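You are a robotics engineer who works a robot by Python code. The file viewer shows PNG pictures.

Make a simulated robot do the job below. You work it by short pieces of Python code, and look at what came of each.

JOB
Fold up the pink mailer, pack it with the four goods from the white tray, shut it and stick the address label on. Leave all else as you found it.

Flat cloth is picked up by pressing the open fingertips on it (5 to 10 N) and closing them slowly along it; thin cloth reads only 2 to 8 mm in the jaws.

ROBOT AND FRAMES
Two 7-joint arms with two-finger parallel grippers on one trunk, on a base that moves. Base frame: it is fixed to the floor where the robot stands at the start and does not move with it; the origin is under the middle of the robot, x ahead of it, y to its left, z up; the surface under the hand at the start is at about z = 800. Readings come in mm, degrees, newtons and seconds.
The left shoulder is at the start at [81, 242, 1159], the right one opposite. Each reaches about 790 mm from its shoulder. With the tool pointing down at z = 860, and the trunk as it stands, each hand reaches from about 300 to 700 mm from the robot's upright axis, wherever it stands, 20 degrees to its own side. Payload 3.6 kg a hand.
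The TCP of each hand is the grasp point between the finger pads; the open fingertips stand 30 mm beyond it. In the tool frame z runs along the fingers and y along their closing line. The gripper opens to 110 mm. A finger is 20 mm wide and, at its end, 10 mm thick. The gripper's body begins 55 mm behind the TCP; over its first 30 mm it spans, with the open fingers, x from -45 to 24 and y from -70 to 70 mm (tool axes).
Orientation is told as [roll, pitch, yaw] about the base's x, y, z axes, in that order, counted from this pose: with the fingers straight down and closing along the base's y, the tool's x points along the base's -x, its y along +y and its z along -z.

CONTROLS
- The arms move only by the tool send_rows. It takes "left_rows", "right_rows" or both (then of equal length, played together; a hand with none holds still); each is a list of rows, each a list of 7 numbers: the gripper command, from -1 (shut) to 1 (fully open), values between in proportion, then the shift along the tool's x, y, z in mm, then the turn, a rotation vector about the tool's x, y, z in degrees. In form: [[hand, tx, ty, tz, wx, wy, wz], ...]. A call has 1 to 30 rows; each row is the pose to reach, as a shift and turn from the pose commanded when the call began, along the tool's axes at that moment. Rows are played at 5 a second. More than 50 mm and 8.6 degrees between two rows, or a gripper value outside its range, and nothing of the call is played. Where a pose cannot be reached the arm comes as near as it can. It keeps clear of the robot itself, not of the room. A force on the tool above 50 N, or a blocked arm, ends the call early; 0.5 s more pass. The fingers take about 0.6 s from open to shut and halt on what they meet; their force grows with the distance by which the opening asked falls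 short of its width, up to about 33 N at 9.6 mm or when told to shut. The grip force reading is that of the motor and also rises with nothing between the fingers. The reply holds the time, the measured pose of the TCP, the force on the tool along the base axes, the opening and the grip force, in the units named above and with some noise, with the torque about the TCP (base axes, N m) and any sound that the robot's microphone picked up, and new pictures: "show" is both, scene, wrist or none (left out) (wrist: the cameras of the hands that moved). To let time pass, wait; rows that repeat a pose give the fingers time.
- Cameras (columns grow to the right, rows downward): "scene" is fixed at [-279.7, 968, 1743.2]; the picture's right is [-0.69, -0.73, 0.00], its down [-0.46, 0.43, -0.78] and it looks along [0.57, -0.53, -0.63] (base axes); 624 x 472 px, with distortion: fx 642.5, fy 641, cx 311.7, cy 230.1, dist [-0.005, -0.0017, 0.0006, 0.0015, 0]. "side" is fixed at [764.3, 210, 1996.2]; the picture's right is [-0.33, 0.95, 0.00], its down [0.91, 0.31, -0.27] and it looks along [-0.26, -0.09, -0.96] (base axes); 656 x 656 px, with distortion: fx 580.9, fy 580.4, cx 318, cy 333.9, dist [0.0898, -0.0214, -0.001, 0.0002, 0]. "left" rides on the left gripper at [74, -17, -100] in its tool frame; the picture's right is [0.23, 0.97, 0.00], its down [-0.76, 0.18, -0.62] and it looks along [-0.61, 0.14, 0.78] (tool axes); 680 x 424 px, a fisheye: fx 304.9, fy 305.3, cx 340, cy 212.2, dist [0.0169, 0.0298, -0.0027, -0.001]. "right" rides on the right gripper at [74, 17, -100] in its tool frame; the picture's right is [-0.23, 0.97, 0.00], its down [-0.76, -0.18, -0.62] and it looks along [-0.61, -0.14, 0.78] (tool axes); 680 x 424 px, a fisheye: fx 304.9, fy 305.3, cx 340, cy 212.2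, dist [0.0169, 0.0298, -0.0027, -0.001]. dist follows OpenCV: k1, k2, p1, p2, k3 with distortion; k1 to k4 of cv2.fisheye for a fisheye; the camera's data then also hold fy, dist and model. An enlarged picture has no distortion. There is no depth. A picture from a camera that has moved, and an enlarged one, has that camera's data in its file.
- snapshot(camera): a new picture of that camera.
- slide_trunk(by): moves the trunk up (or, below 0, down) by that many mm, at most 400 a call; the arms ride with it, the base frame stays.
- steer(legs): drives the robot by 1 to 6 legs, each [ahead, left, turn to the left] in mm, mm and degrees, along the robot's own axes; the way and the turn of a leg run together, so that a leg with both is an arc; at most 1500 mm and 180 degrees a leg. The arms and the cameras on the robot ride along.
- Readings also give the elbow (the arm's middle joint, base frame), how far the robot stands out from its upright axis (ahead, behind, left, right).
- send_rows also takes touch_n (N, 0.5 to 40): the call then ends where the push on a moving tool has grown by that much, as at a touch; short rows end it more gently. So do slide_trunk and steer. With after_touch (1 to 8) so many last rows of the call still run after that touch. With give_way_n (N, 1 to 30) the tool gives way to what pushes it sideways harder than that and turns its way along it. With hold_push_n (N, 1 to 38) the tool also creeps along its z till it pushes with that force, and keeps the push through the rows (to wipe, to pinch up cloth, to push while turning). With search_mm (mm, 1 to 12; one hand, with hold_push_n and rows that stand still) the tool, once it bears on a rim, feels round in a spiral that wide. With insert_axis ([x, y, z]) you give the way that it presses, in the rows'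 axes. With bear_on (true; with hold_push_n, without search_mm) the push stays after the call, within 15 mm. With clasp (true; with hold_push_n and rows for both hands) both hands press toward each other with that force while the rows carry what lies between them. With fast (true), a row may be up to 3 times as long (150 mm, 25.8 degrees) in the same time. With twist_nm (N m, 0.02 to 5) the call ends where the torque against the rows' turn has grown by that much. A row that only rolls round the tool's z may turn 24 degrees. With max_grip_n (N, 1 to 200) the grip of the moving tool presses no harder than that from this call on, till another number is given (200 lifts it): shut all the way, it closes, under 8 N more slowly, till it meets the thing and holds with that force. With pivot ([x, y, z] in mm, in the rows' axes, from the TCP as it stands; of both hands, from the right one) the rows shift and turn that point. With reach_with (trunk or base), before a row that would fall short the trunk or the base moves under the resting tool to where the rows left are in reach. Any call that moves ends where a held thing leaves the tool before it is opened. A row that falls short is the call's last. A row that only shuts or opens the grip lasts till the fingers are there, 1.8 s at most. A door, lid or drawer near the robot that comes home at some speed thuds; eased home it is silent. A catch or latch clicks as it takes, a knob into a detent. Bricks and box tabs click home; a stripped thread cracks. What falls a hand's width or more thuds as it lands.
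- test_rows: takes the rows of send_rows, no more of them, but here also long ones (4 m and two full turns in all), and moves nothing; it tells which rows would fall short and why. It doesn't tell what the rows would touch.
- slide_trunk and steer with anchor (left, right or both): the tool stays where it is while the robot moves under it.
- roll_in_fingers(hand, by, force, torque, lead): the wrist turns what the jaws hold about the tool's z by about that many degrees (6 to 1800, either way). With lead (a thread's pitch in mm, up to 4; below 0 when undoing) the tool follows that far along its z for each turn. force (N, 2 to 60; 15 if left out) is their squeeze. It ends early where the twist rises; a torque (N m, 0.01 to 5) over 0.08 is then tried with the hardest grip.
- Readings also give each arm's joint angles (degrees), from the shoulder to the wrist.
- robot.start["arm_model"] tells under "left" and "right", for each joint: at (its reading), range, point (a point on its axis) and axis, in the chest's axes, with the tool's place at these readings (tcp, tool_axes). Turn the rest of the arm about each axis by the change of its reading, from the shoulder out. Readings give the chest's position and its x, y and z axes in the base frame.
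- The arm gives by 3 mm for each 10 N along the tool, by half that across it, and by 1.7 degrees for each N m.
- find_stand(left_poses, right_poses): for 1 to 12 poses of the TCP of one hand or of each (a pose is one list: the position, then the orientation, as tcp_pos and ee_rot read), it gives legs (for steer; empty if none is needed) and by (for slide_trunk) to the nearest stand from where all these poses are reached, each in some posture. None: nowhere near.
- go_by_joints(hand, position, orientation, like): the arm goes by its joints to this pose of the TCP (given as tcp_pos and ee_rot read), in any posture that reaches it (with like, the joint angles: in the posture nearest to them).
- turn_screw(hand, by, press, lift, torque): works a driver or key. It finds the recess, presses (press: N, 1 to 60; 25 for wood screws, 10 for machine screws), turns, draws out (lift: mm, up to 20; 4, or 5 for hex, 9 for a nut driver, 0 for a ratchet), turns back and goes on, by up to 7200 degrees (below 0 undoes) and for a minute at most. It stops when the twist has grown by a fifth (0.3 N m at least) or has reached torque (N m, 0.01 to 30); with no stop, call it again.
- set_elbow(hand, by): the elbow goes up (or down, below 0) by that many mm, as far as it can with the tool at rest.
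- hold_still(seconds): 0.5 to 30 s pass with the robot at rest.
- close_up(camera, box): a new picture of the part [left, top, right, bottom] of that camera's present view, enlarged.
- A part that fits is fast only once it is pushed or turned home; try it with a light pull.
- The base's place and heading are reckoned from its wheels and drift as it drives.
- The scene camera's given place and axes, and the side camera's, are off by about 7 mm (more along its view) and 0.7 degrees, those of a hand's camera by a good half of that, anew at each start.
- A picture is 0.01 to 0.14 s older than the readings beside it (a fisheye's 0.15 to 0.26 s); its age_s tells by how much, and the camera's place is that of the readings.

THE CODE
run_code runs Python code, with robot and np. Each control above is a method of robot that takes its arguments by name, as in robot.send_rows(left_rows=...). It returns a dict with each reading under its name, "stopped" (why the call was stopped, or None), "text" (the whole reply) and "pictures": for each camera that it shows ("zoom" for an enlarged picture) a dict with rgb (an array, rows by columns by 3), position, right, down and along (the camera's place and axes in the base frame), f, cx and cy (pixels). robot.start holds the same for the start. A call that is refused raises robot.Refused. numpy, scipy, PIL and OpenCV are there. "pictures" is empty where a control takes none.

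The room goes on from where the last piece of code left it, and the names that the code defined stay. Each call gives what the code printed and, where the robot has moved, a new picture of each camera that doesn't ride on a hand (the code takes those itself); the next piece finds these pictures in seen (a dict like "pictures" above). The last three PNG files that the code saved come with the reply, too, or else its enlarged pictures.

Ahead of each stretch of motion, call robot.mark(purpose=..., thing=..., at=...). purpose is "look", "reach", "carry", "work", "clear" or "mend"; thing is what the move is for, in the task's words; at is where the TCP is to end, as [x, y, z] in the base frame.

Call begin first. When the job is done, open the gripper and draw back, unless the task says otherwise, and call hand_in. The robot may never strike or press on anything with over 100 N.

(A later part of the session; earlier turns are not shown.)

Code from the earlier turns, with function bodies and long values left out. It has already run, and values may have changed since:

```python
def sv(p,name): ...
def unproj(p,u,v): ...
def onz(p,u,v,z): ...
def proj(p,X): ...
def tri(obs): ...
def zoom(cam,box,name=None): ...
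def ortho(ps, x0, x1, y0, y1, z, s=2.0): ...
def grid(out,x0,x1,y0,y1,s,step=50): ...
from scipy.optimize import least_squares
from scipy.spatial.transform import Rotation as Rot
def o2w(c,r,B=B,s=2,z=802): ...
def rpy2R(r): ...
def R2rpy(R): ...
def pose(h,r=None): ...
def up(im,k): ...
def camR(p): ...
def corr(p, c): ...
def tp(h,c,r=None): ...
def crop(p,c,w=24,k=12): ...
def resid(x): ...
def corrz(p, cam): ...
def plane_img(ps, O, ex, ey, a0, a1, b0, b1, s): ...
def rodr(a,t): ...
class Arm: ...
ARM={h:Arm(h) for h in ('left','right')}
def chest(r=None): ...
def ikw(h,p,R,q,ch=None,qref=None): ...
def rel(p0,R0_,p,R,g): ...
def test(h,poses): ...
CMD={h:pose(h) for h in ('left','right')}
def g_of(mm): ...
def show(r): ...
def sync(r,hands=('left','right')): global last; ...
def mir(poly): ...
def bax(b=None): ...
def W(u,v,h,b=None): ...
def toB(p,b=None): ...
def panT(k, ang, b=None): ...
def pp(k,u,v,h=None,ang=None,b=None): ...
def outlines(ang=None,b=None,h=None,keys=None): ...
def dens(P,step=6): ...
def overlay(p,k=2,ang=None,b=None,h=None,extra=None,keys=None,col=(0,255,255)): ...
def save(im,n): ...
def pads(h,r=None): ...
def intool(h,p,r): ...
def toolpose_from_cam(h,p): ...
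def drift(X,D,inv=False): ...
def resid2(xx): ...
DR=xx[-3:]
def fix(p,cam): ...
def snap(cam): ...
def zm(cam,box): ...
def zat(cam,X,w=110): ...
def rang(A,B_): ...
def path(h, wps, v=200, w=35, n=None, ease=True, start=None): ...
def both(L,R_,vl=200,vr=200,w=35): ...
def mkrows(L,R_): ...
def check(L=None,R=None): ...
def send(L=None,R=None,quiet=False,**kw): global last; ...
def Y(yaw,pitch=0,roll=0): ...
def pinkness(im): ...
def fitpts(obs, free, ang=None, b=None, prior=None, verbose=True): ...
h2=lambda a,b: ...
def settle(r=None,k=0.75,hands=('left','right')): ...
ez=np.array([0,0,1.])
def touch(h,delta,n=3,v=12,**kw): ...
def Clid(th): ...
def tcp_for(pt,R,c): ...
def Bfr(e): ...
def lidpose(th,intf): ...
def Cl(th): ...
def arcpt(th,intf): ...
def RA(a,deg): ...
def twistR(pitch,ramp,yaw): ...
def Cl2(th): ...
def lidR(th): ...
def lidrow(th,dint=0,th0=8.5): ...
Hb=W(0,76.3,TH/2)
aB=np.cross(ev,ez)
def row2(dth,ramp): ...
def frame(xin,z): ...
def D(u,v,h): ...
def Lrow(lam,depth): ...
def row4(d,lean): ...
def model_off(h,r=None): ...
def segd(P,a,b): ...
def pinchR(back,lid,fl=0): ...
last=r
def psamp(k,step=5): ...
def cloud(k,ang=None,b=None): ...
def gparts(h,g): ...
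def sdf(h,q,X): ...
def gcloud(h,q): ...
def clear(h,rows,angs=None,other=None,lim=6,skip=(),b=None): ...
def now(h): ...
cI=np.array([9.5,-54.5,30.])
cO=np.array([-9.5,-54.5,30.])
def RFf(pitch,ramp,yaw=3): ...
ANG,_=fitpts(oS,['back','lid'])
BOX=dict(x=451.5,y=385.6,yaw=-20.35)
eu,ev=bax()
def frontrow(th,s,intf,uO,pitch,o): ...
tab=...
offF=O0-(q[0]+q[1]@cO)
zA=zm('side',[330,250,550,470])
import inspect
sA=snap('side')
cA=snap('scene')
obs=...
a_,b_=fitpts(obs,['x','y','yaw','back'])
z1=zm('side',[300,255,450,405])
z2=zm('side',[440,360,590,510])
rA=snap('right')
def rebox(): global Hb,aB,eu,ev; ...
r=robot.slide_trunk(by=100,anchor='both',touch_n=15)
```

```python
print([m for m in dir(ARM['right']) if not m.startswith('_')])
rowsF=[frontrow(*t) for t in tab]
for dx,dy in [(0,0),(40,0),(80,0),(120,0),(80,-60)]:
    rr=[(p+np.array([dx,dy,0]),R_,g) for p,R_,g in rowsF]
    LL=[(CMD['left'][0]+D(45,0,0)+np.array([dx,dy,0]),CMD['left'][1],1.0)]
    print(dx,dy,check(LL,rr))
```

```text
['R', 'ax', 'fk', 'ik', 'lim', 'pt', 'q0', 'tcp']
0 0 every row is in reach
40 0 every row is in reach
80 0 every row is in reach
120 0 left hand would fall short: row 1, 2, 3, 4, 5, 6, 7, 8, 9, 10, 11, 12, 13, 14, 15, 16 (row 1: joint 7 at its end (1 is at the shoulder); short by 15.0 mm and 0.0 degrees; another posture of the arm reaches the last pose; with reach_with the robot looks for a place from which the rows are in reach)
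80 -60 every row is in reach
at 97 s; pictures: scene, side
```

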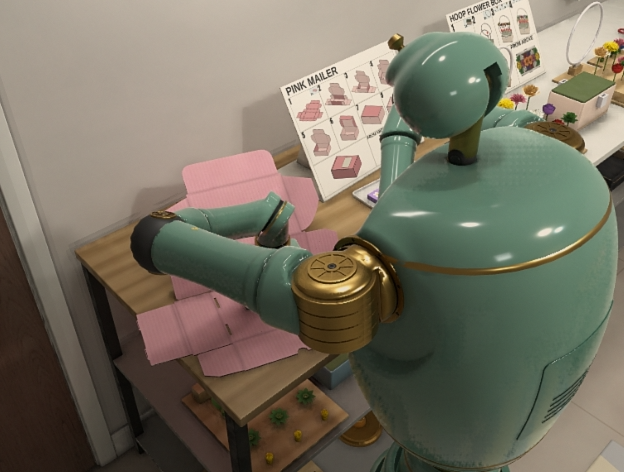

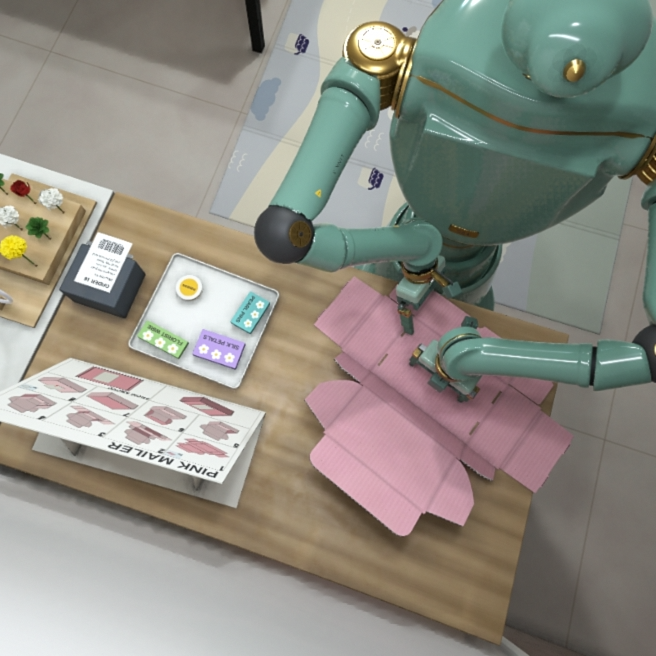

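```python
def manifold(h,p,R_,q0,ch=None,j3s=range(-145,-55,15)):
    c,Rc=ch or chest(); A=ARM[h]; pl=Rc.T@(np.array(p)-c); Rl=Rc.T@R_; out=[]
    for j3 in j3s:
        def f(x):
            q=np.r_[x[:2],j3,x[2:]]; xx,Rx,P,_=A.fk(q); return np.r_[(pl-xx)/300,Rot.from_matrix(Rl@Rx.T).as_rotvec()]
        s=least_squares(f,np.delete(np.array(q0,float),2)); q=np.r_[s.x[:2],j3,s.x[2:]]; P=A.fk(q)[2]
        out.append((q,c+Rc@P[3],c+Rc@P[5],s.cost))
    return out
qR=last['right_joint angles']; qL=last['left_joint angles']
c,Rc=chest()
for h,q in (('right',qR),('left',qL)):
    x_,Rx_,P_,_=ARM[h].fk(q); print(h,(c+Rc@x_).round(1),pose(h)[0],(c+Rc@P_[3]).round(0),last[h+'_elbow'])
for dx,dy in [(0,0),(60,0),(100,0),(60,-60)]:
  for i in (0,8,15):
    print(dx,dy,i)
    for q,e,w,cst in manifold('right',rowsF[i][0]+[dx,dy,0],rowsF[i][1],qR,j3s=(-140,-125,-110,-95)): print('   ',q.round(0),e.round(0),w.round(0),round(cst,5))
```

```text
right [300.  307.2 837.8] [315.8 306.2 832.7] [ 382.   48. 1175.] [382.7, 49.5, 1175.2]
left [440.1 382.2 840.3] [457.9 383.  833.8] [ 373.  642. 1144.] [374.2, 640.6, 1141.8]
0 0 0
    [ 106.    7. -140.  128. -165.   55.   61.] [ 385.   74. 1211.] [ 275.  249. 1007.] 0.0
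    [  91.   21. -125.  128. -164.   69.   34.] [ 369.    7. 1137.] [ 275.  249. 1007.] 0.0
    [  76.   28. -110.  128. -168.   81.   15.] [ 337.  -26. 1073.] [ 275.  249. 1007.] 0.0
    [  61.   31.  -95.  128. -174.   91.   -1.] [ 298.  -40. 1018.] [ 275.  249. 1007.] 0.0
0 0 8
    [ 119.   14. -140.  134. -161.   46.   65.] [ 369.   39. 1278.] [ 300.  224. 1065.] 0.0
    [ 104.   26. -125.  134. -156.   61.   38.] [ 363.  -23. 1204.] [ 300.  224. 1065.] 0.0
    [  89.   33. -110.  134. -158.   73.   20.] [ 344.  -53. 1138.] [ 300.  224. 1065.] 0.0
    [  74.   36.  -95.  134. -162.   84.    5.] [ 319.  -65. 1080.] [ 300.  224. 1065.] 0.0
0 0 15
    [ 113.   22. -140.  126. -163.   39.   58.] [ 366.   -4. 1244.] [ 340.  199. 1039.] 0.0
    [ 100.   32. -125.  126. -155.   50.   33.] [ 350.  -52. 1183.] [ 339.  199. 1039.] 0.0
    [  87.   38. -110.  126. -154.   60.   16.] [ 329.  -76. 1129.] [ 339.  199. 1039.] 0.0
    [  73.   40.  -95.  126. -156.   69.    3.] [ 305.  -85. 1080.] [ 339.  199. 1039.] 0.0
60 0 0
    [ 108.   10. -140.  119. -153.   43.   53.] [ 383.   61. 1223.] [ 335.  249. 1007.] 0.0
    [  95.   21. -125.  119. -152.   57.   29.] [ 371.    4. 1159.] [ 335.  249. 1007.] 0.0
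    [  82.   28. -110.  119. -156.   70.   11.] [ 347.  -26. 1099.] [ 335.  249. 1007.] 0.0
    [  68.   30.  -95.  119. -161.   81.   -3.] [ 317.  -38. 1046.] [ 335.  249. 1007.] 0.0
60 0 8
    [ 119.   16. -140.  123. -147.   35.   53.] [ 366.   29. 1279.] [ 360.  224. 1065.] 0.0
    [ 106.   27. -125.  123. -143.   50.   29.] [ 362.  -24. 1215.] [ 360.  224. 1065.] 0.0
    [  93.   33. -110.  123. -145.   63.   13.] [ 348.  -51. 1155.] [ 360.  224. 1065.] 0.0
    [  79.   35.  -95.  123. -150.   75.    0.] [ 329.  -62. 1100.] [ 360.  224. 1065.] 0.0
60 0 15
    [ 113.   21. -140.  114. -147.   28.   48.] [ 367.    2. 1248.] [ 400.  199. 1039.] 0.0
    [ 102.   30. -125.  114. -140.   40.   23.] [ 355.  -41. 1194.] [ 399.  199. 1039.] 0.0
    [  90.   36. -110.  114. -141.   52.    8.] [ 339.  -64. 1143.] [ 399.  199. 1039.] 0.0
    [  77.   38.  -95.  114. -144.   62.   -4.] [ 320.  -73. 1095.] [ 399.  199. 1039.] 0.0
100 0 0
    [ 109.   10. -140.  111. -143.   36.   45.] [ 382.   58. 1226.] [ 375.  249. 1007.] 0.0
    [  97.   21. -125.  111. -143.   51.   23.] [ 373.    7. 1167.] [ 375.  249. 1007.] 0.0
    [  84.   27. -110.  111. -147.   64.    7.] [ 353.  -21. 1111.] [ 375.  249. 1007.] 0.0
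    [  71.   29.  -95.  111. -154.   75.   -6.] [ 328.  -32. 1059.] [ 375.  249. 1007.] 0.0
100 0 8
    [ 119.   16. -140.  114. -134.   29.   42.] [ 367.   29. 1277.] [ 400.  224. 1065.] 0.0
    [ 107.   26. -125.  114. -133.   44.   21.] [ 364.  -19. 1219.] [ 400.  224. 1065.] 0.0
    [  94.   31. -110.  114. -137.   58.    7.] [ 352.  -45. 1163.] [ 400.  224. 1065.] 0.0
    [  81.   34.  -95.  114. -143.   70.   -5.] [ 336.  -55. 1110.] [ 400.  224. 1065.] 0.0
100 0 15
    [ 113.   19. -140.  105. -131.   21.   35.] [ 369.   10. 1247.] [ 439.  199. 1039.] 0.0
    [ 103.   28. -125.  105. -127.   35.   14.] [ 360.  -30. 1197.] [ 439.  199. 1039.] 0.0
    [  91.   33. -110.  105. -131.   47.    1.] [ 347.  -52. 1149.] [ 439.  199. 1039.] 0.0
    [  80.   35.  -95.  105. -136.   58.  -10.] [ 330.  -61. 1102.] [ 439.  199. 1039.] 0.0
60 -60 0
    [ 106.   24. -140.  124. -156.   45.   42.] [ 365.  -17. 1209.] [ 335.  189. 1007.] 0.0
    [  94.   34. -125.  124. -153.   56.   21.] [ 343.  -61. 1154.] [ 335.  189. 1007.] 0.0
    [  81.   40. -110.  124. -155.   66.    6.] [ 317.  -83. 1105.] [ 335.  189. 1007.] 0.0
    [  68.   42.  -95.  124. -159.   76.   -6.] [ 289.  -92. 1061.] [ 335.  189. 1007.] 0.0
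60 -60 8
    [ 117.   31. -140.  127. -145.   37.   38.] [ 343.  -50. 1260.] [ 360.  164. 1065.] 0.0
    [ 105.   40. -125.  127. -142.   49.   18.] [ 328.  -88. 1205.] [ 360.  164. 1065.] 0.0
    [  92.   45. -110.  127. -143.   60.    5.] [ 311. -107. 1156.] [ 360.  164. 1065.] 0.0
    [  79.   47.  -95.  127. -146.   70.   -5.] [ 294. -114. 1112.] [ 360.  164. 1065.] 0.0
60 -60 15
    [ 113.   34. -140.  117. -141.   27.   32.] [ 340.  -64. 1237.] [ 399.  139. 1039.] 0.0
    [ 102.   42. -125.  117. -136.   38.   12.] [ 322.  -96. 1189.] [ 399.  139. 1039.] 0.0
    [  90.   46. -110.  117. -136.   48.   -1.] [ 305. -112. 1147.] [ 399.  139. 1039.] 0.0
    [  77.   48.  -95.  117. -139.   57.  -11.] [ 287. -119. 1107.] [ 399.  139. 1039.] 0.0
at 97 s; pictures: none, as the robot has not moved
```

```python
robot.mark(purpose='mend',thing='room for the right arm at the front wall of the pink mailer',at=[316,306,833])
r=robot.steer(legs=[[-65,0,0]],anchor='both',touch_n=15); sync(r); show(r); print(r['text'])
print(toB(pads('right')).round(1), toB(pads('left')).round(1))
rA=snap('right'); save(overlay(rA,2),'a.png')
lA=snap('left'); save(overlay(lA,2),'b.png')
z1=zm('side',[300,255,450,405]); save(overlay(z1,2,extra=np.vstack([pads('right'),pads('left')])),'c.png')
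```

```text
t=99.2 stopped=None
 left: [455.5, 382.4, 833.5] rot [-0.1, -0.4, -19.3] F [-1.5, 0.0, 3.1] T [0.15, 0.0, 0.07] open 110.2 gf 0.0 dcmd [0.0, 0.0, 0.0]
 right: [316.0, 307.5, 834.1] rot [8.7, 20.8, -103.9] F [-2.5, -0.1, 0.3] T [0.02, 0.13, 0.1] open 109.8 gf 0.0 dcmd [0.0, 0.0, 0.0]
  | stops so far: 1, the hardest at 68 N
clock: 99.2
left_tcp_pos: [455.5, 382.4, 833.5]
left_ee_rot: [-0.1, -0.4, -19.3]
left_ft_force: [-1.5, 0.0, 3.1]
left_ft_torque: [0.15, 0.0, 0.07]
left_opening: 110.2
left_grasp_force: 0.0
left_joint angles: [90.6, 12.5, -110.3, 79.3, -117.3, 78.6, -152.5]
left_elbow: [311.0, 616.9, 1144.0]
right_tcp_pos: [316.0, 307.5, 834.1]
right_ee_rot: [8.7, 20.8, -103.9]
right_ft_force: [-2.5, -0.1, 0.3]
right_ft_torque: [0.02, 0.13, 0.1]
right_opening: 109.8
right_grasp_force: 0.0
right_joint angles: [101.6, 15.5, -132.4, 121.8, -154.7, 53.6, 42.4]
right_elbow: [308.5, 32.8, 1195.1]
trunk travel left (down, up): [-310.0, 453.0]
robot x, y, heading: [-66.7, 334.2, 0.1]
stands out: [580.0, 325.0, 355.0, 375.0]
chest position: [8.0, 335.4, 1198.2]
chest axes: [[0.9873, 0.0043, -0.1588], [-0.0044, 1.0, 0.0001], [0.1588, 0.0006, 0.9873]]
stops so far: 1, the hardest at 68 N
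[[ -97.4  -46.6   17.5]
 [-115.1  -44.8   10.8]
 [-102.5 -155.2    2. ]
 [-120.1 -153.4   -4.8]] [[ 52.8  -6.9   3.3]
 [ 52.9  12.1   3.5]
 [-57.4  -6.2   3.5]
 [-57.3  12.8   3.7]]
at 99 s; pictures: scene, side, a.png, b.png, c.png
```

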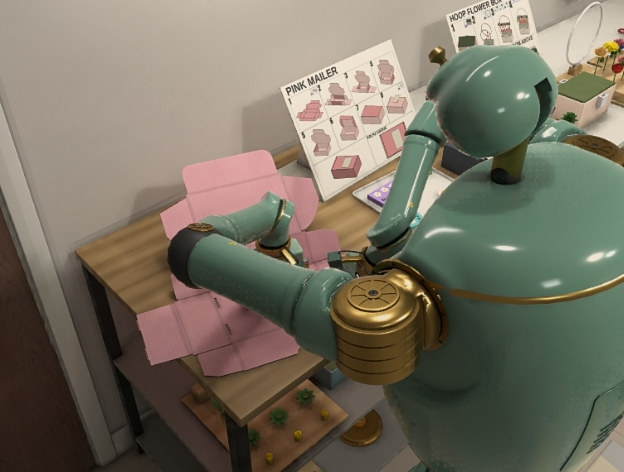

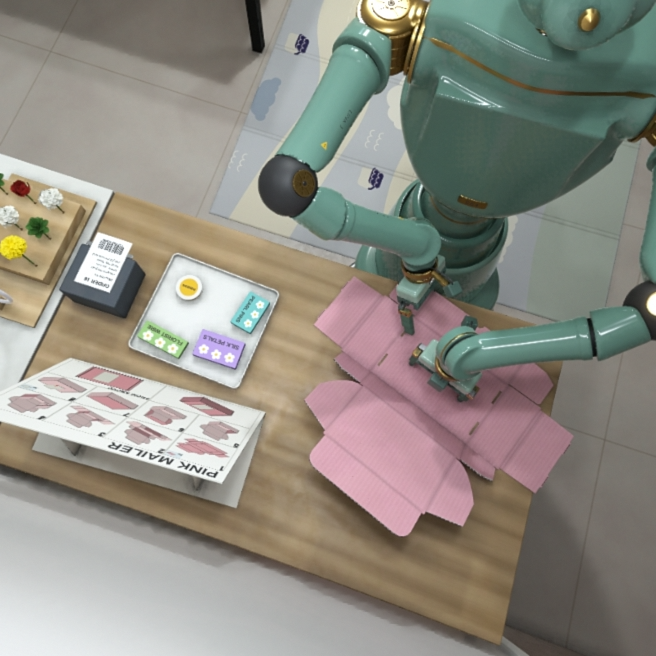

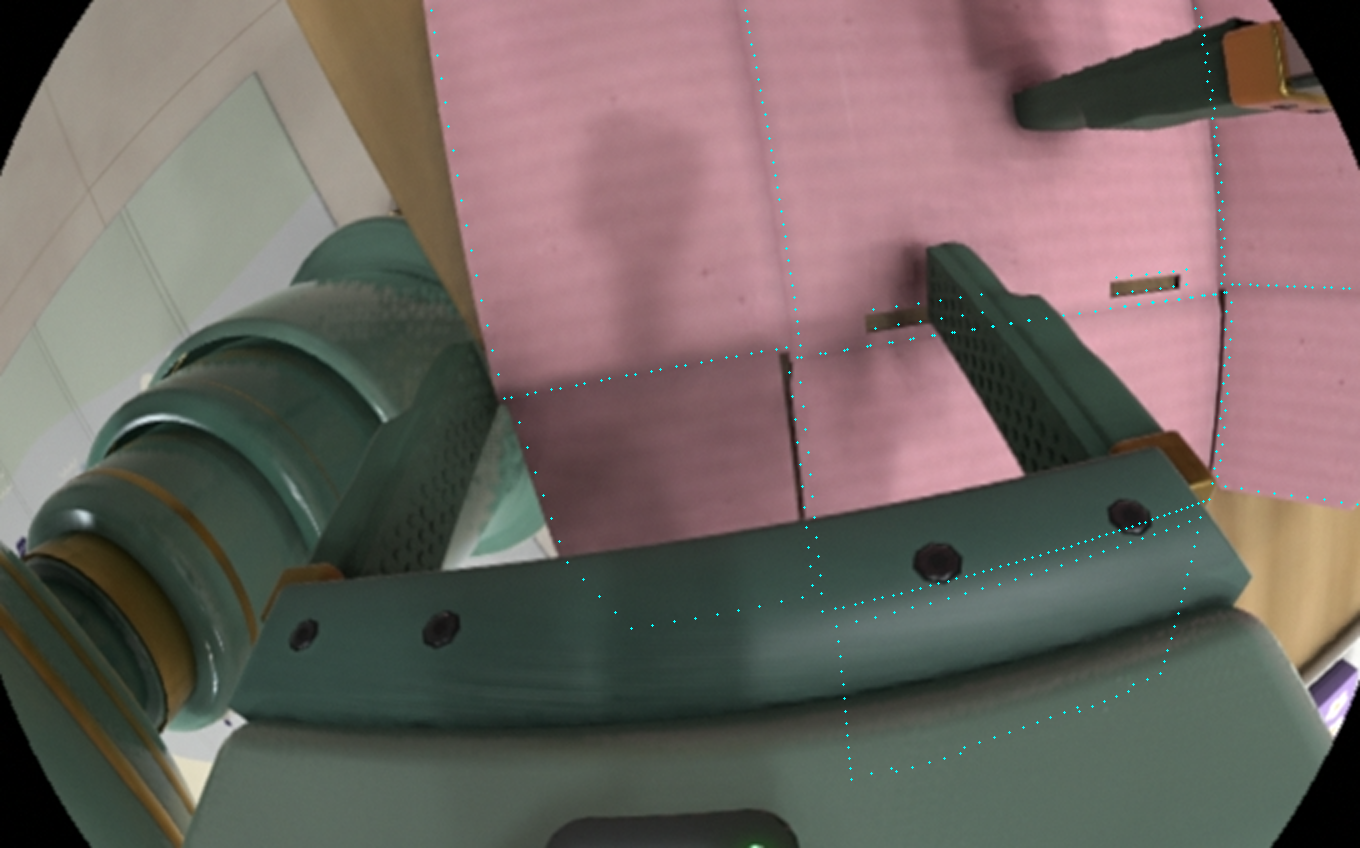

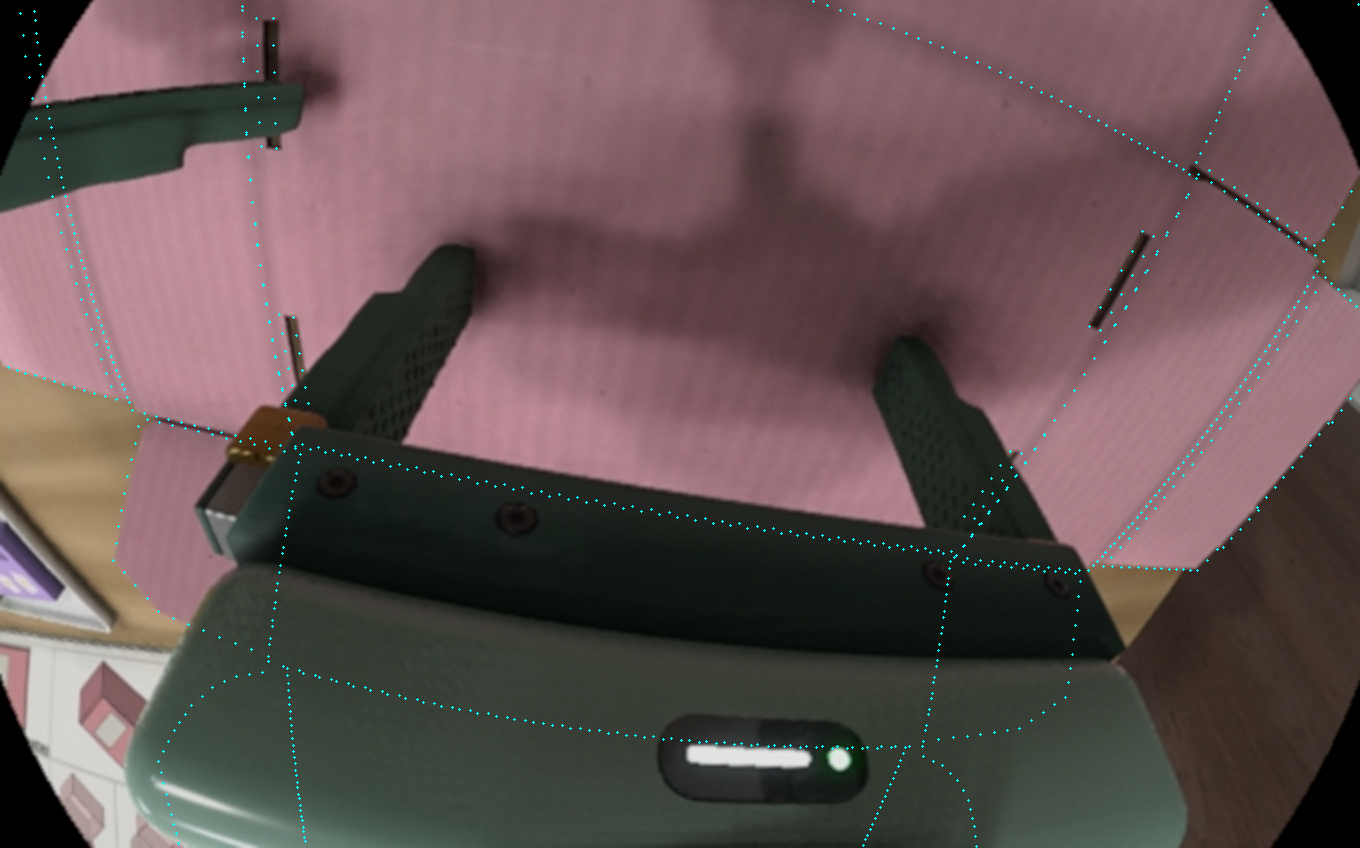

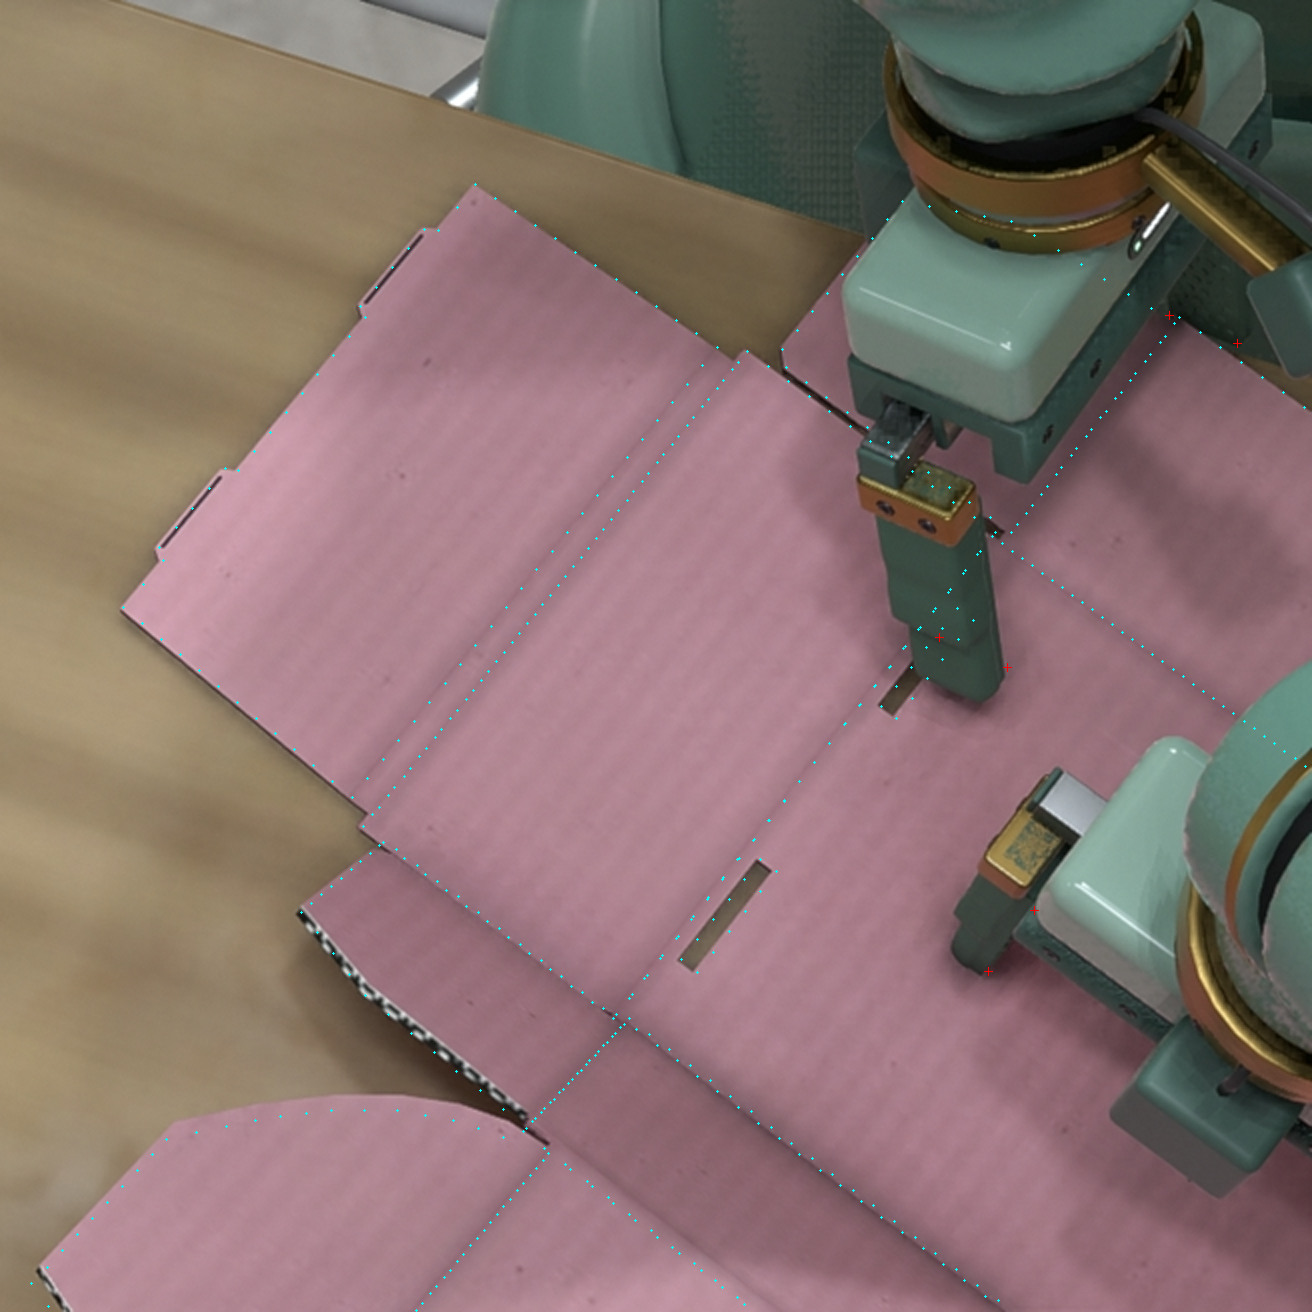

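```python
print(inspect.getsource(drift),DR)
obs=[(rA,h2(1145,285),'base',(-113.9,40.3,2)),(rA,h2(785,353),'base',(-117.8,-78.7,3)),(rA,h2(1223,291),'base',(-117.8,78.3,3)),
     (lA,h2(1120,280),'base',(113.9,-40.3,2)),(lA,h2(272,82),'base',(-113.9,-40.3,2)),(lA,h2(1192,168),'base',(117.8,-78.7,3))]
a_,b_=fitpts(obs,['x','y','yaw'])
a2,b2=fitpts(obs[:3],['x','y'],b=b_); a3,b3=fitpts(obs[3:],['x','y'],b=b_)
zR=zm('right',[190,130,330,260]); save(overlay(zR,2,b=b2,extra=pads('right')),'a.png')
```

```text
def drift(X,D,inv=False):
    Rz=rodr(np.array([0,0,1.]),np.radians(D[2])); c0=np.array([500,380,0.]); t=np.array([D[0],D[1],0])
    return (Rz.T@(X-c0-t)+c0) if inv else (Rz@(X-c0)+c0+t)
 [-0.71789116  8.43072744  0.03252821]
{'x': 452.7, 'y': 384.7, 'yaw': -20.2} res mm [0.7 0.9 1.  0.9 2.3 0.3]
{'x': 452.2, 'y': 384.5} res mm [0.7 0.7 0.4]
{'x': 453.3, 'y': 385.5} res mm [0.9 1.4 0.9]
at 99 s; pictures: a.png
```

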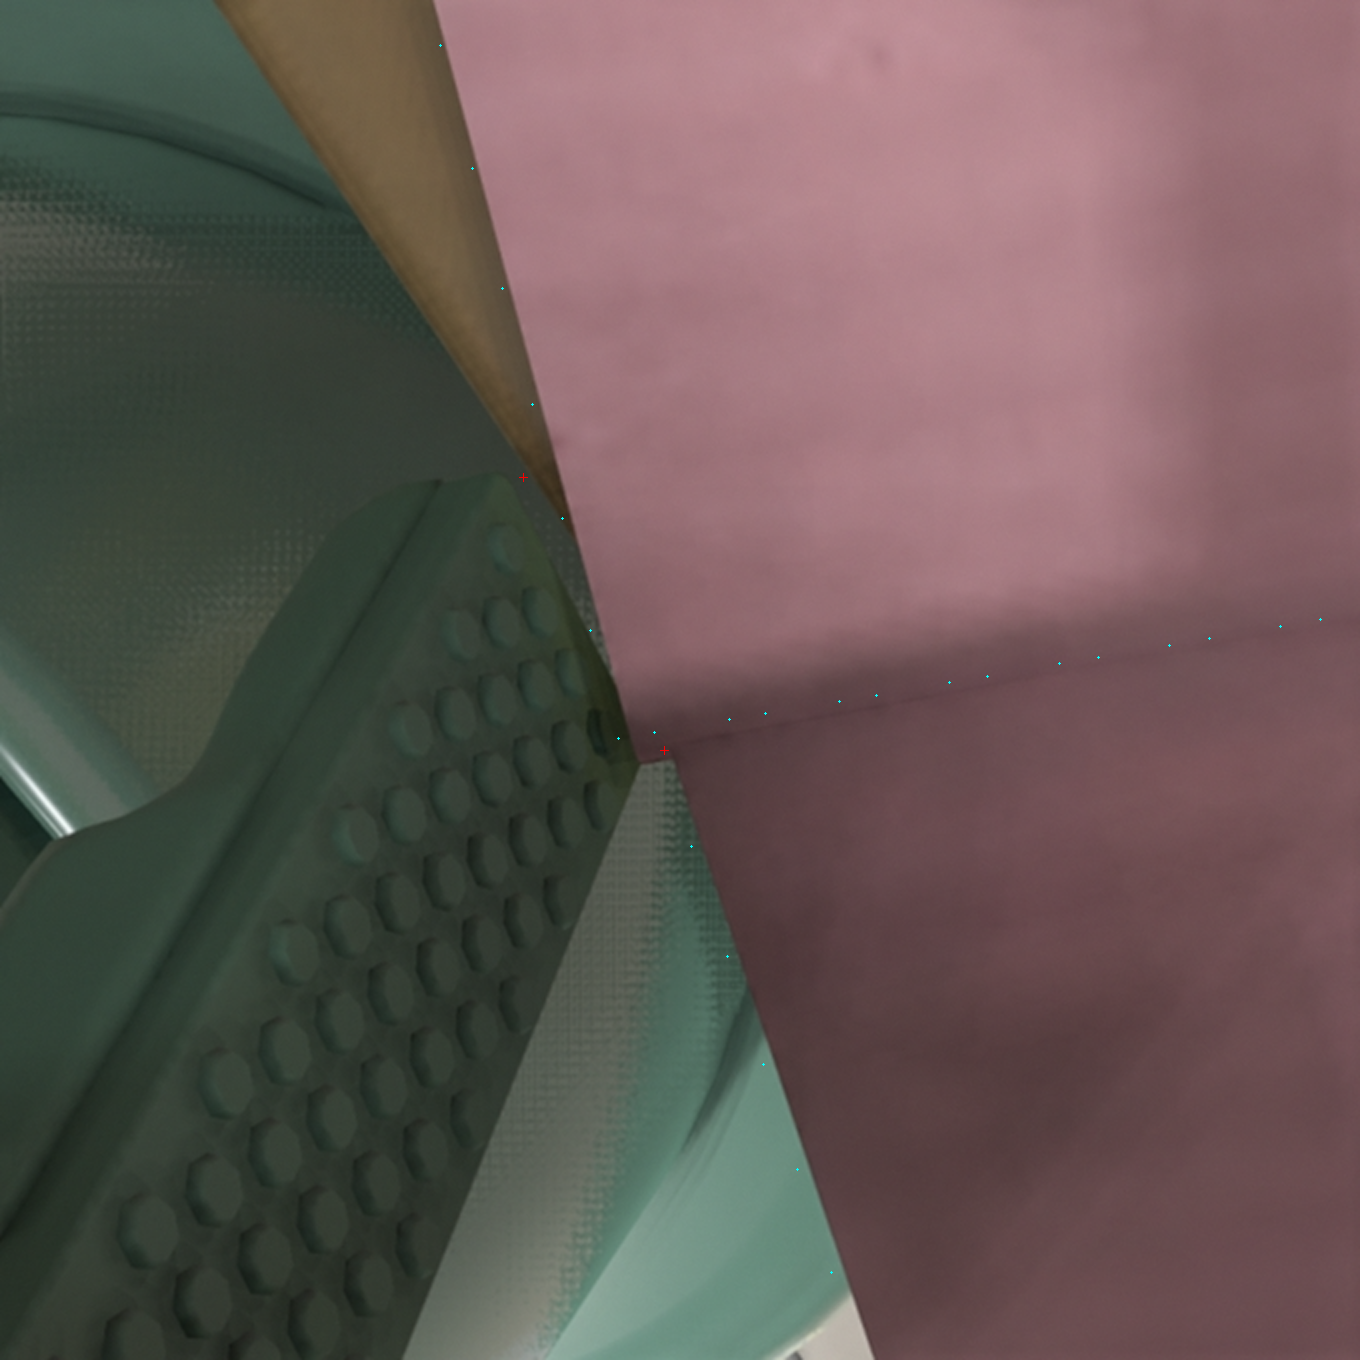

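```python
DR=DR+np.array([-1.1,-0.8,-0.25]); BOX.update(x=452.6,y=384.8,yaw=-19.95); rebox()
print(toB(pads('right')).round(1))
RLv=Y(-12)
pL=W(46,8,33.5+0.0); p0=CMD['left'][0]
L=path('left',[(p0+ez*5+D(6,0,0),None),(pL+ez*5-D(6,0,0),RLv),(pL+ez*1.0,RLv)],v=90)
pr,Rr=CMD['right']
R=path('right',[(pr+D(-1,-2.5,0),Rr),(pr+D(-3.5,-2,-2),Rr)],n=len(L))
print(check(L,R))
robot.mark(purpose='reach',thing='floor panel of the pink mailer, to hold it down',at=pL.round(0).tolist())
r=send(L,R); settle()
r=send(L=[(CMD['left'][0],CMD['left'][1],1.0)]*4,hold_push_n=18,bear_on=True)
print(toB(pads('right')).round(1), toB(pads('left')).round(1))
```

```text
[[ -96.7  -45.3   17.5]
 [-114.4  -43.4   10.8]
 [-102.3 -153.8    2. ]
 [-119.9 -152.    -4.8]]
every row is in reach
t=100.9 stopped=None
 left: [478.0, 425.7, 831.8] rot [-0.2, -0.1, -12.3] F [-0.5, 0.2, -0.1] T [0.05, 0.01, 0.03] open 110.2 gf 0.0 dcmd [2.2, 0.4, -2.7]
 right: [316.4, 307.0, 834.6] rot [8.7, 21.3, -104.3] F [-0.1, 3.4, 7.4] T [0.24, 0.22, -0.05] open 45.8 gf 0.0 dcmd [3.5, 2.1, 2.5]
  | left joints allow a turn about the tool's z of: [10.0, -350.0]
  | right joints allow a turn about the tool's z of: [180.0, -240.0]
  | stops so far: 1, the hardest at 68 N
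t=101.9 stopped=None
 left: [477.1, 424.3, 832.9] rot [0.0, -0.1, -12.3] F [-3.6, 1.5, 18.7] T [0.16, 0.09, 0.03] open 110.2 gf 0.1 dcmd [0.0, 0.0, 0.0]
 right: [316.1, 307.0, 834.7] rot [8.9, 21.4, -104.4] F [2.2, 3.1, 8.3] T [0.17, 0.15, -0.13] open 45.8 gf 0.0 dcmd [3.2, 2.1, 2.6]
  | left_mean force: [-1.92, 2.05, 14.73]
  | right_mean force: [1.35, 2.77, 7.05]
  | left joints allow a turn about the tool's z of: [10.0, -350.0]
  | stops so far: 1, the hardest at 68 N
[[ -98.8  -76.4   13.9]
 [-116.4  -74.7    6.9]
 [-100.6 -121.7    7.3]
 [-118.2 -120.     0.3]] [[ 98.8  -7.1   2.9]
 [101.4  11.7   2.9]
 [-10.4   7.5   2.9]
 [ -7.8  26.4   2.9]]
at 102 s; pictures: scene, side
```

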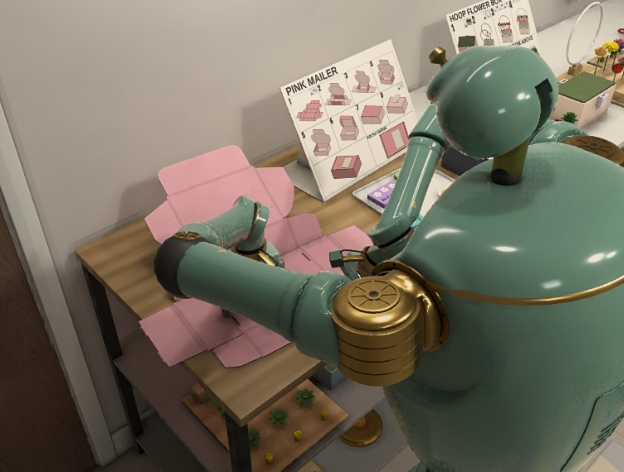

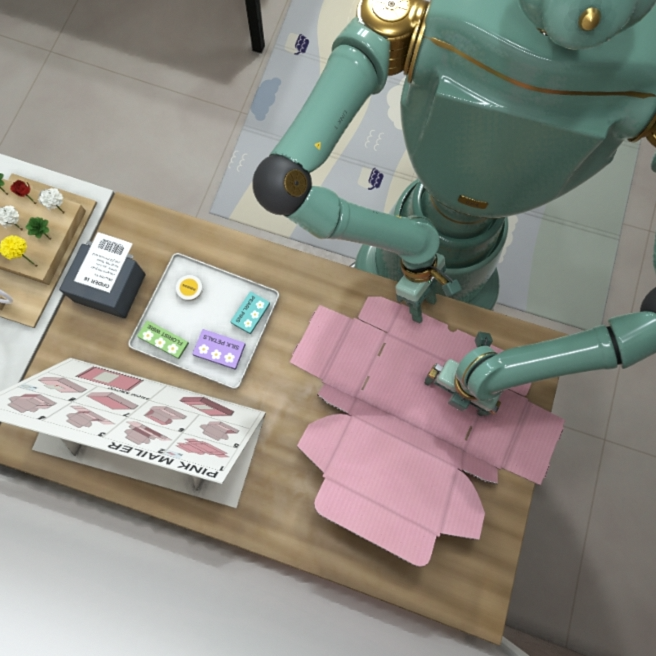

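```python
z1=zm('side',[280,280,440,440]); z2=zm('side',[420,350,580,510])
save(up(z1['rgb'],2),'a.png'); save(up(z2['rgb'],2),'b.png')
rA=snap('right'); save(up(rA['rgb'],2),'c.png')
```

```text
at 102 s; pictures: a.png, b.png, c.png
```

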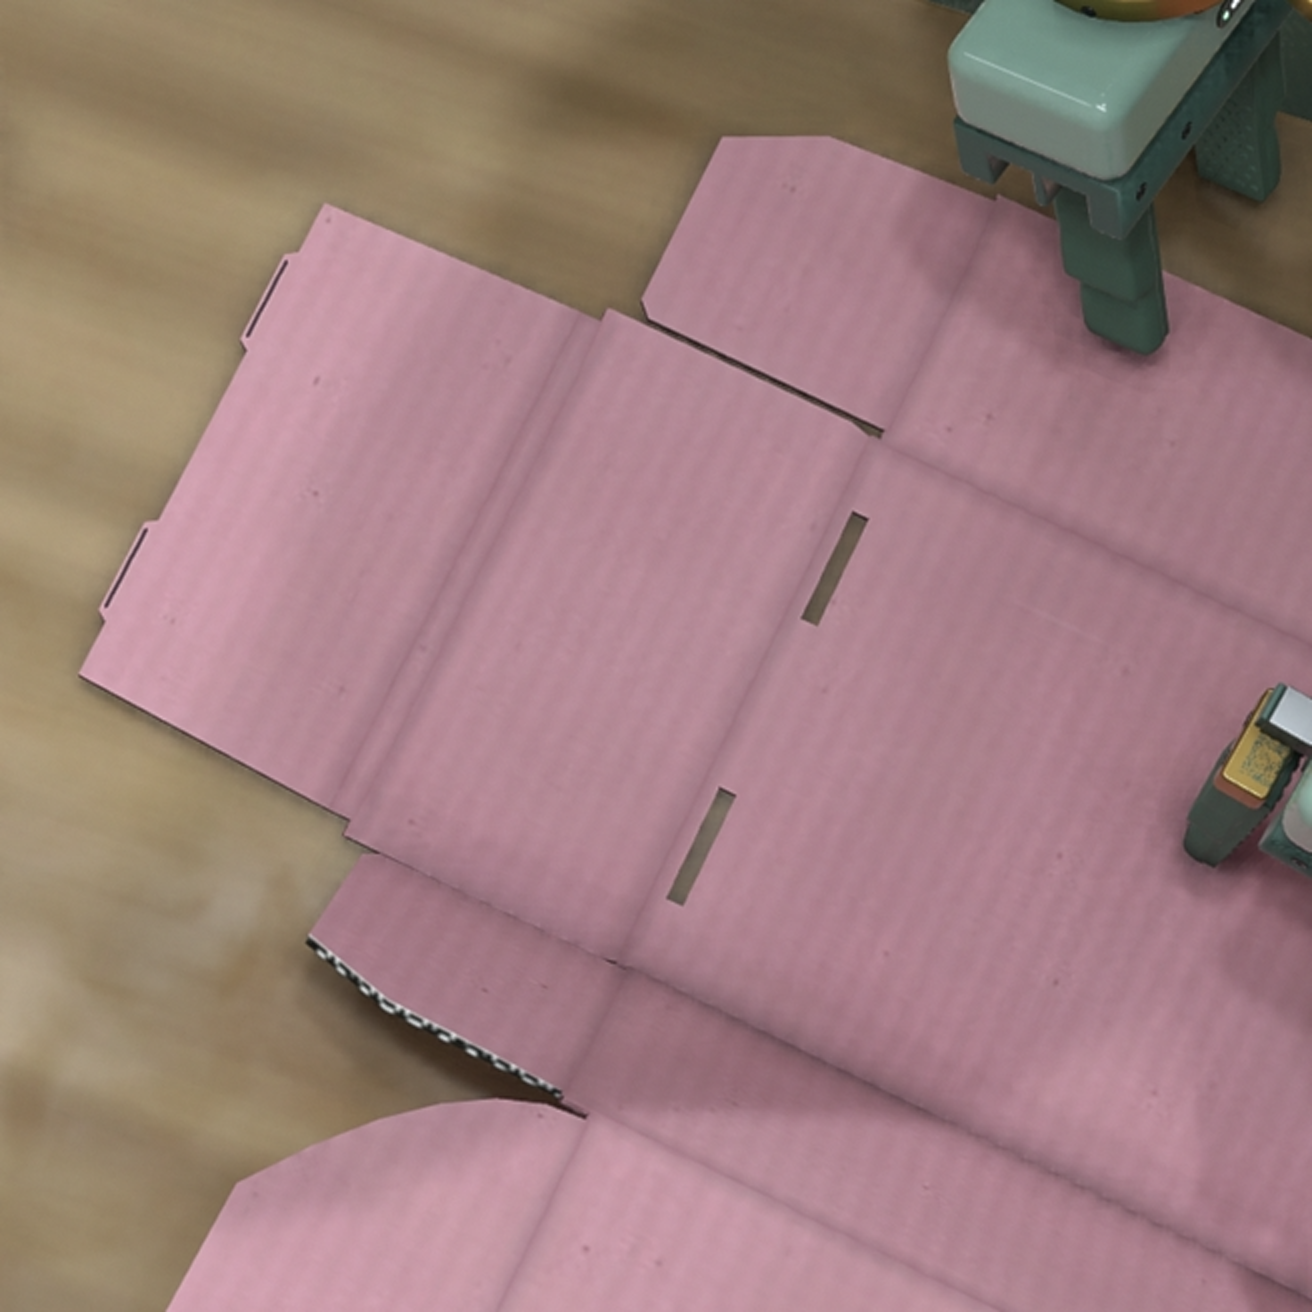

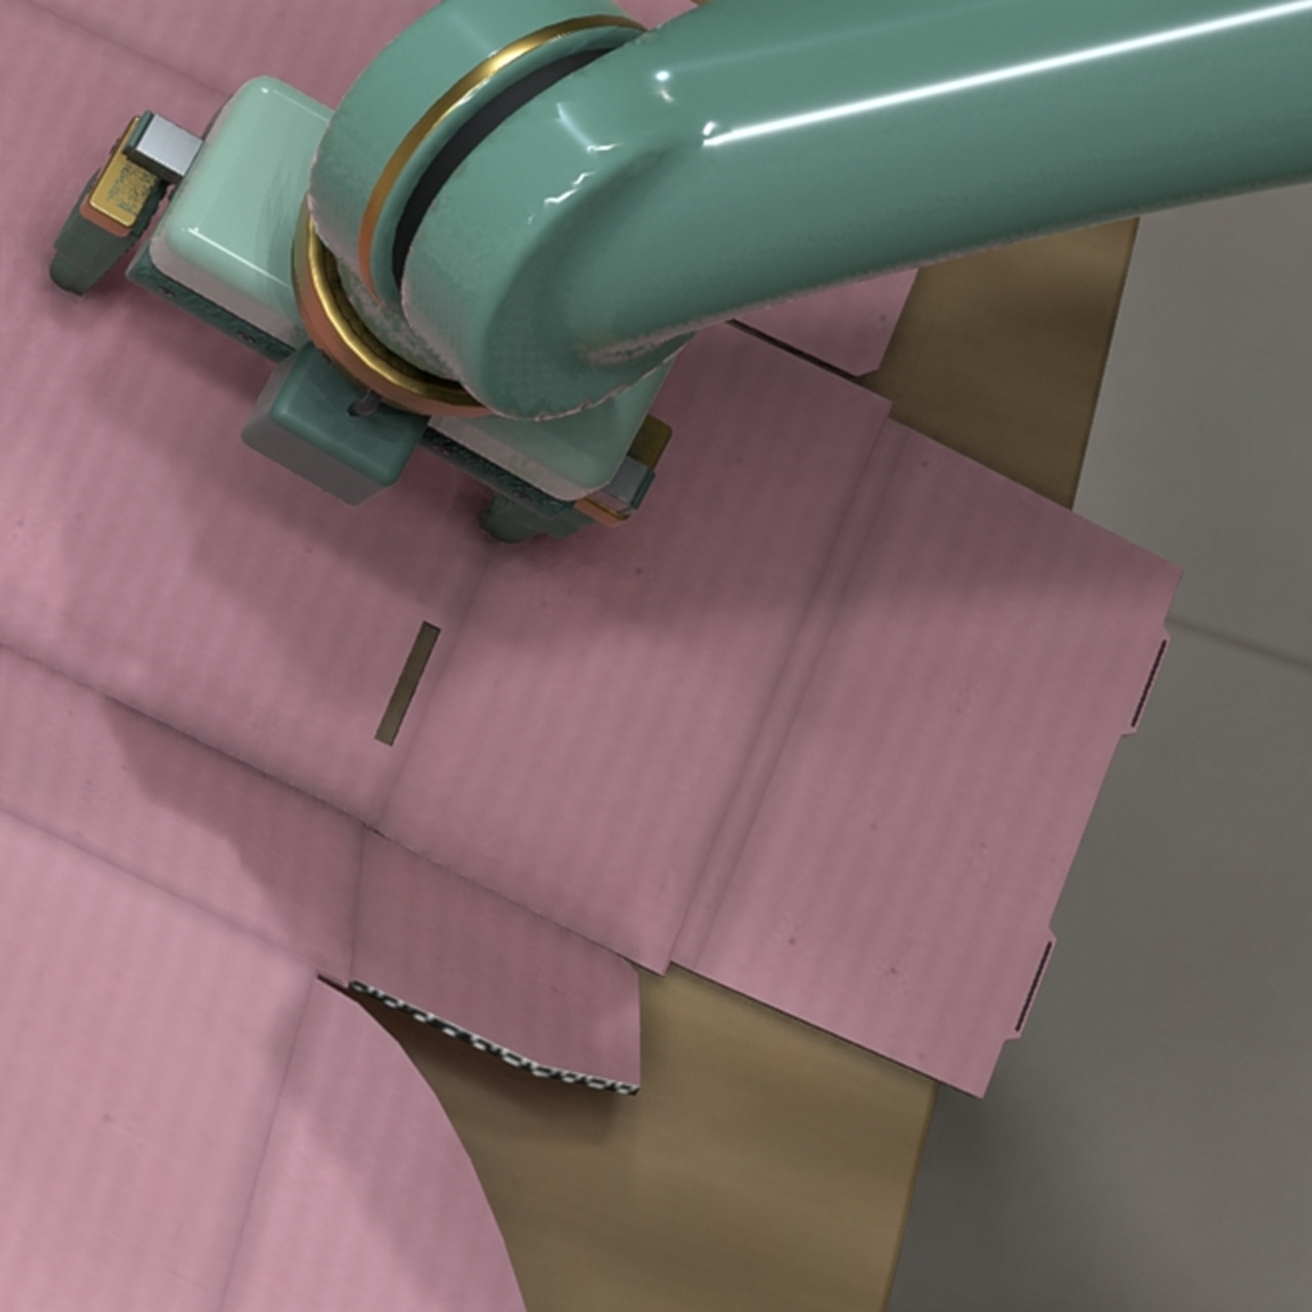

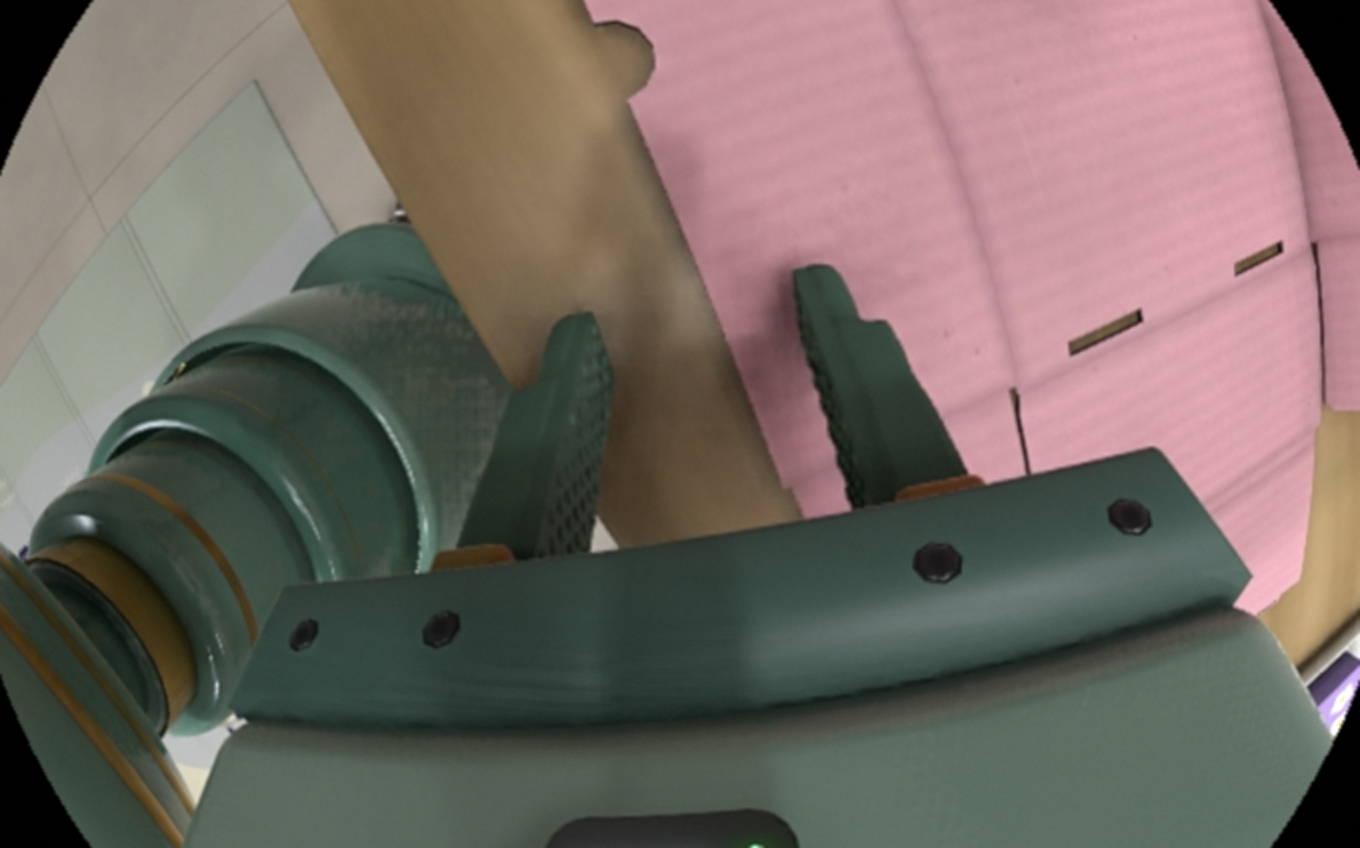

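```python
obsF=[(z1,h2(835,569),'base',(-113.9,-40.3,2)),(z1,h2(702,847),'base',(-113.9,40.3,2)),(z1,h2(325,204),'inR',(-275.3,-70.4,3)),(z1,h2(80,675),'inR',(-275.3,70.4,3)),(z1,h2(998,196),'front',(-117.5,-151.3,3)),(z1,h2(722,137),'efR',(-189.5,-133.2,3)),
 (z2,h2(407,683),'base',(113.9,40.3,2)),(z2,h2(1183,571),'inL',(275.3,-70.4,3)),(z2,h2(983,1097),'inL',(275.3,70.4,3)),(z1,h2(309,935),'ebR',(-189.5,133.2,3)),(z2,h2(638,1087),'ebL',(189.5,133.2,3)),(z1,h2(237,1184),'flR',(-175.5,217,3))]
a_,b_=fitpts(obsF,['x','y','yaw','back','lid'])
obsR=[(rA,h2(1105,332),'base',(-113.9,-40.3,2)),(rA,h2(1259,259),'base',(-113.9,40.3,2)),(rA,h2(790,488),'front',(-117.5,-151.3,3)),(rA,h2(628,101),'front',(-11,-151.3,3)),(rA,h2(1013,389),'base',(-117.8,-78.7,3))]
a2,b2=fitpts(obsR,['x','y'],b=b_)
BOX.update(b_); ANG.update(a_); rebox()
print(toB(pads('right')).round(1), toB(pads('left')).round(1))
names=[k for k,v in globals().items() if inspect.isfunction(v)]; print(names)
```

```text
{'x': 486.6, 'y': 362.2, 'yaw': -7.8, 'back': 50.1, 'lid': -16.3} res mm [0.3 0.1 0.3 0.6 0.5 0.4 0.3 0.3 0.2 0.3 0.4 0.1]
{'x': 486.3, 'y': 362.2} res mm [1.1 0.9 2.  0.7 0.7]
[[ -62.7 -132.2   13.9]
 [ -80.3 -134.2    6.9]
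 [ -55.  -176.8    7.3]
 [ -72.5 -178.9    0.3]] [[115.9 -22.9   2.9]
 [114.4  -3.9   2.9]
 [  6.  -31.5   2.9]
 [  4.5 -12.6   2.9]]
['sv', 'unproj', 'onz', 'proj', 'tri', 'zoom', 'm', 'ortho', 'grid', 'least_squares', 'o2w', 'rpy2R', 'R2rpy', 'pose', 'up', 'camR', 'corr', 'tp', 'pp', 'crop', 'resid', 'corrz', 'plane_img', 'rodr', 'chest', 'ikw', 'rel', 'test', 'g_of', 'show', 'sync', 'mir', 'bax', 'W', 'toB', 'panT', 'outlines', 'dens', 'overlay', 'save', 'pads', 'intool', 'toolpose_from_cam', 'drift', 'resid2', 'fix', 'snap', 'zm', 'zat', 'rang', 'path', 'both', 'mkrows', 'check', 'send', 'Y', 'pinkness', 'fitpts', 'h2', 'settle', 'touch', 'Clid', 'tcp_for', 'Bfr', 'lidpose', 'Cl', 'arcpt', 'RA', 'twistR', 'Cl2', 'lidR', 'lidrow', 'row2', 'frame', 'D', 'Lrow', 'row4', 'model_off', 'segd', 'pinchR', 'psamp', 'cloud', 'gparts', 'sdf', 'gcloud', 'clear', 'now', 'RFf', 'frontrow', 'f', 'rebox', 'manifold']
at 102 s; pictures: none, as the robot has not moved
```

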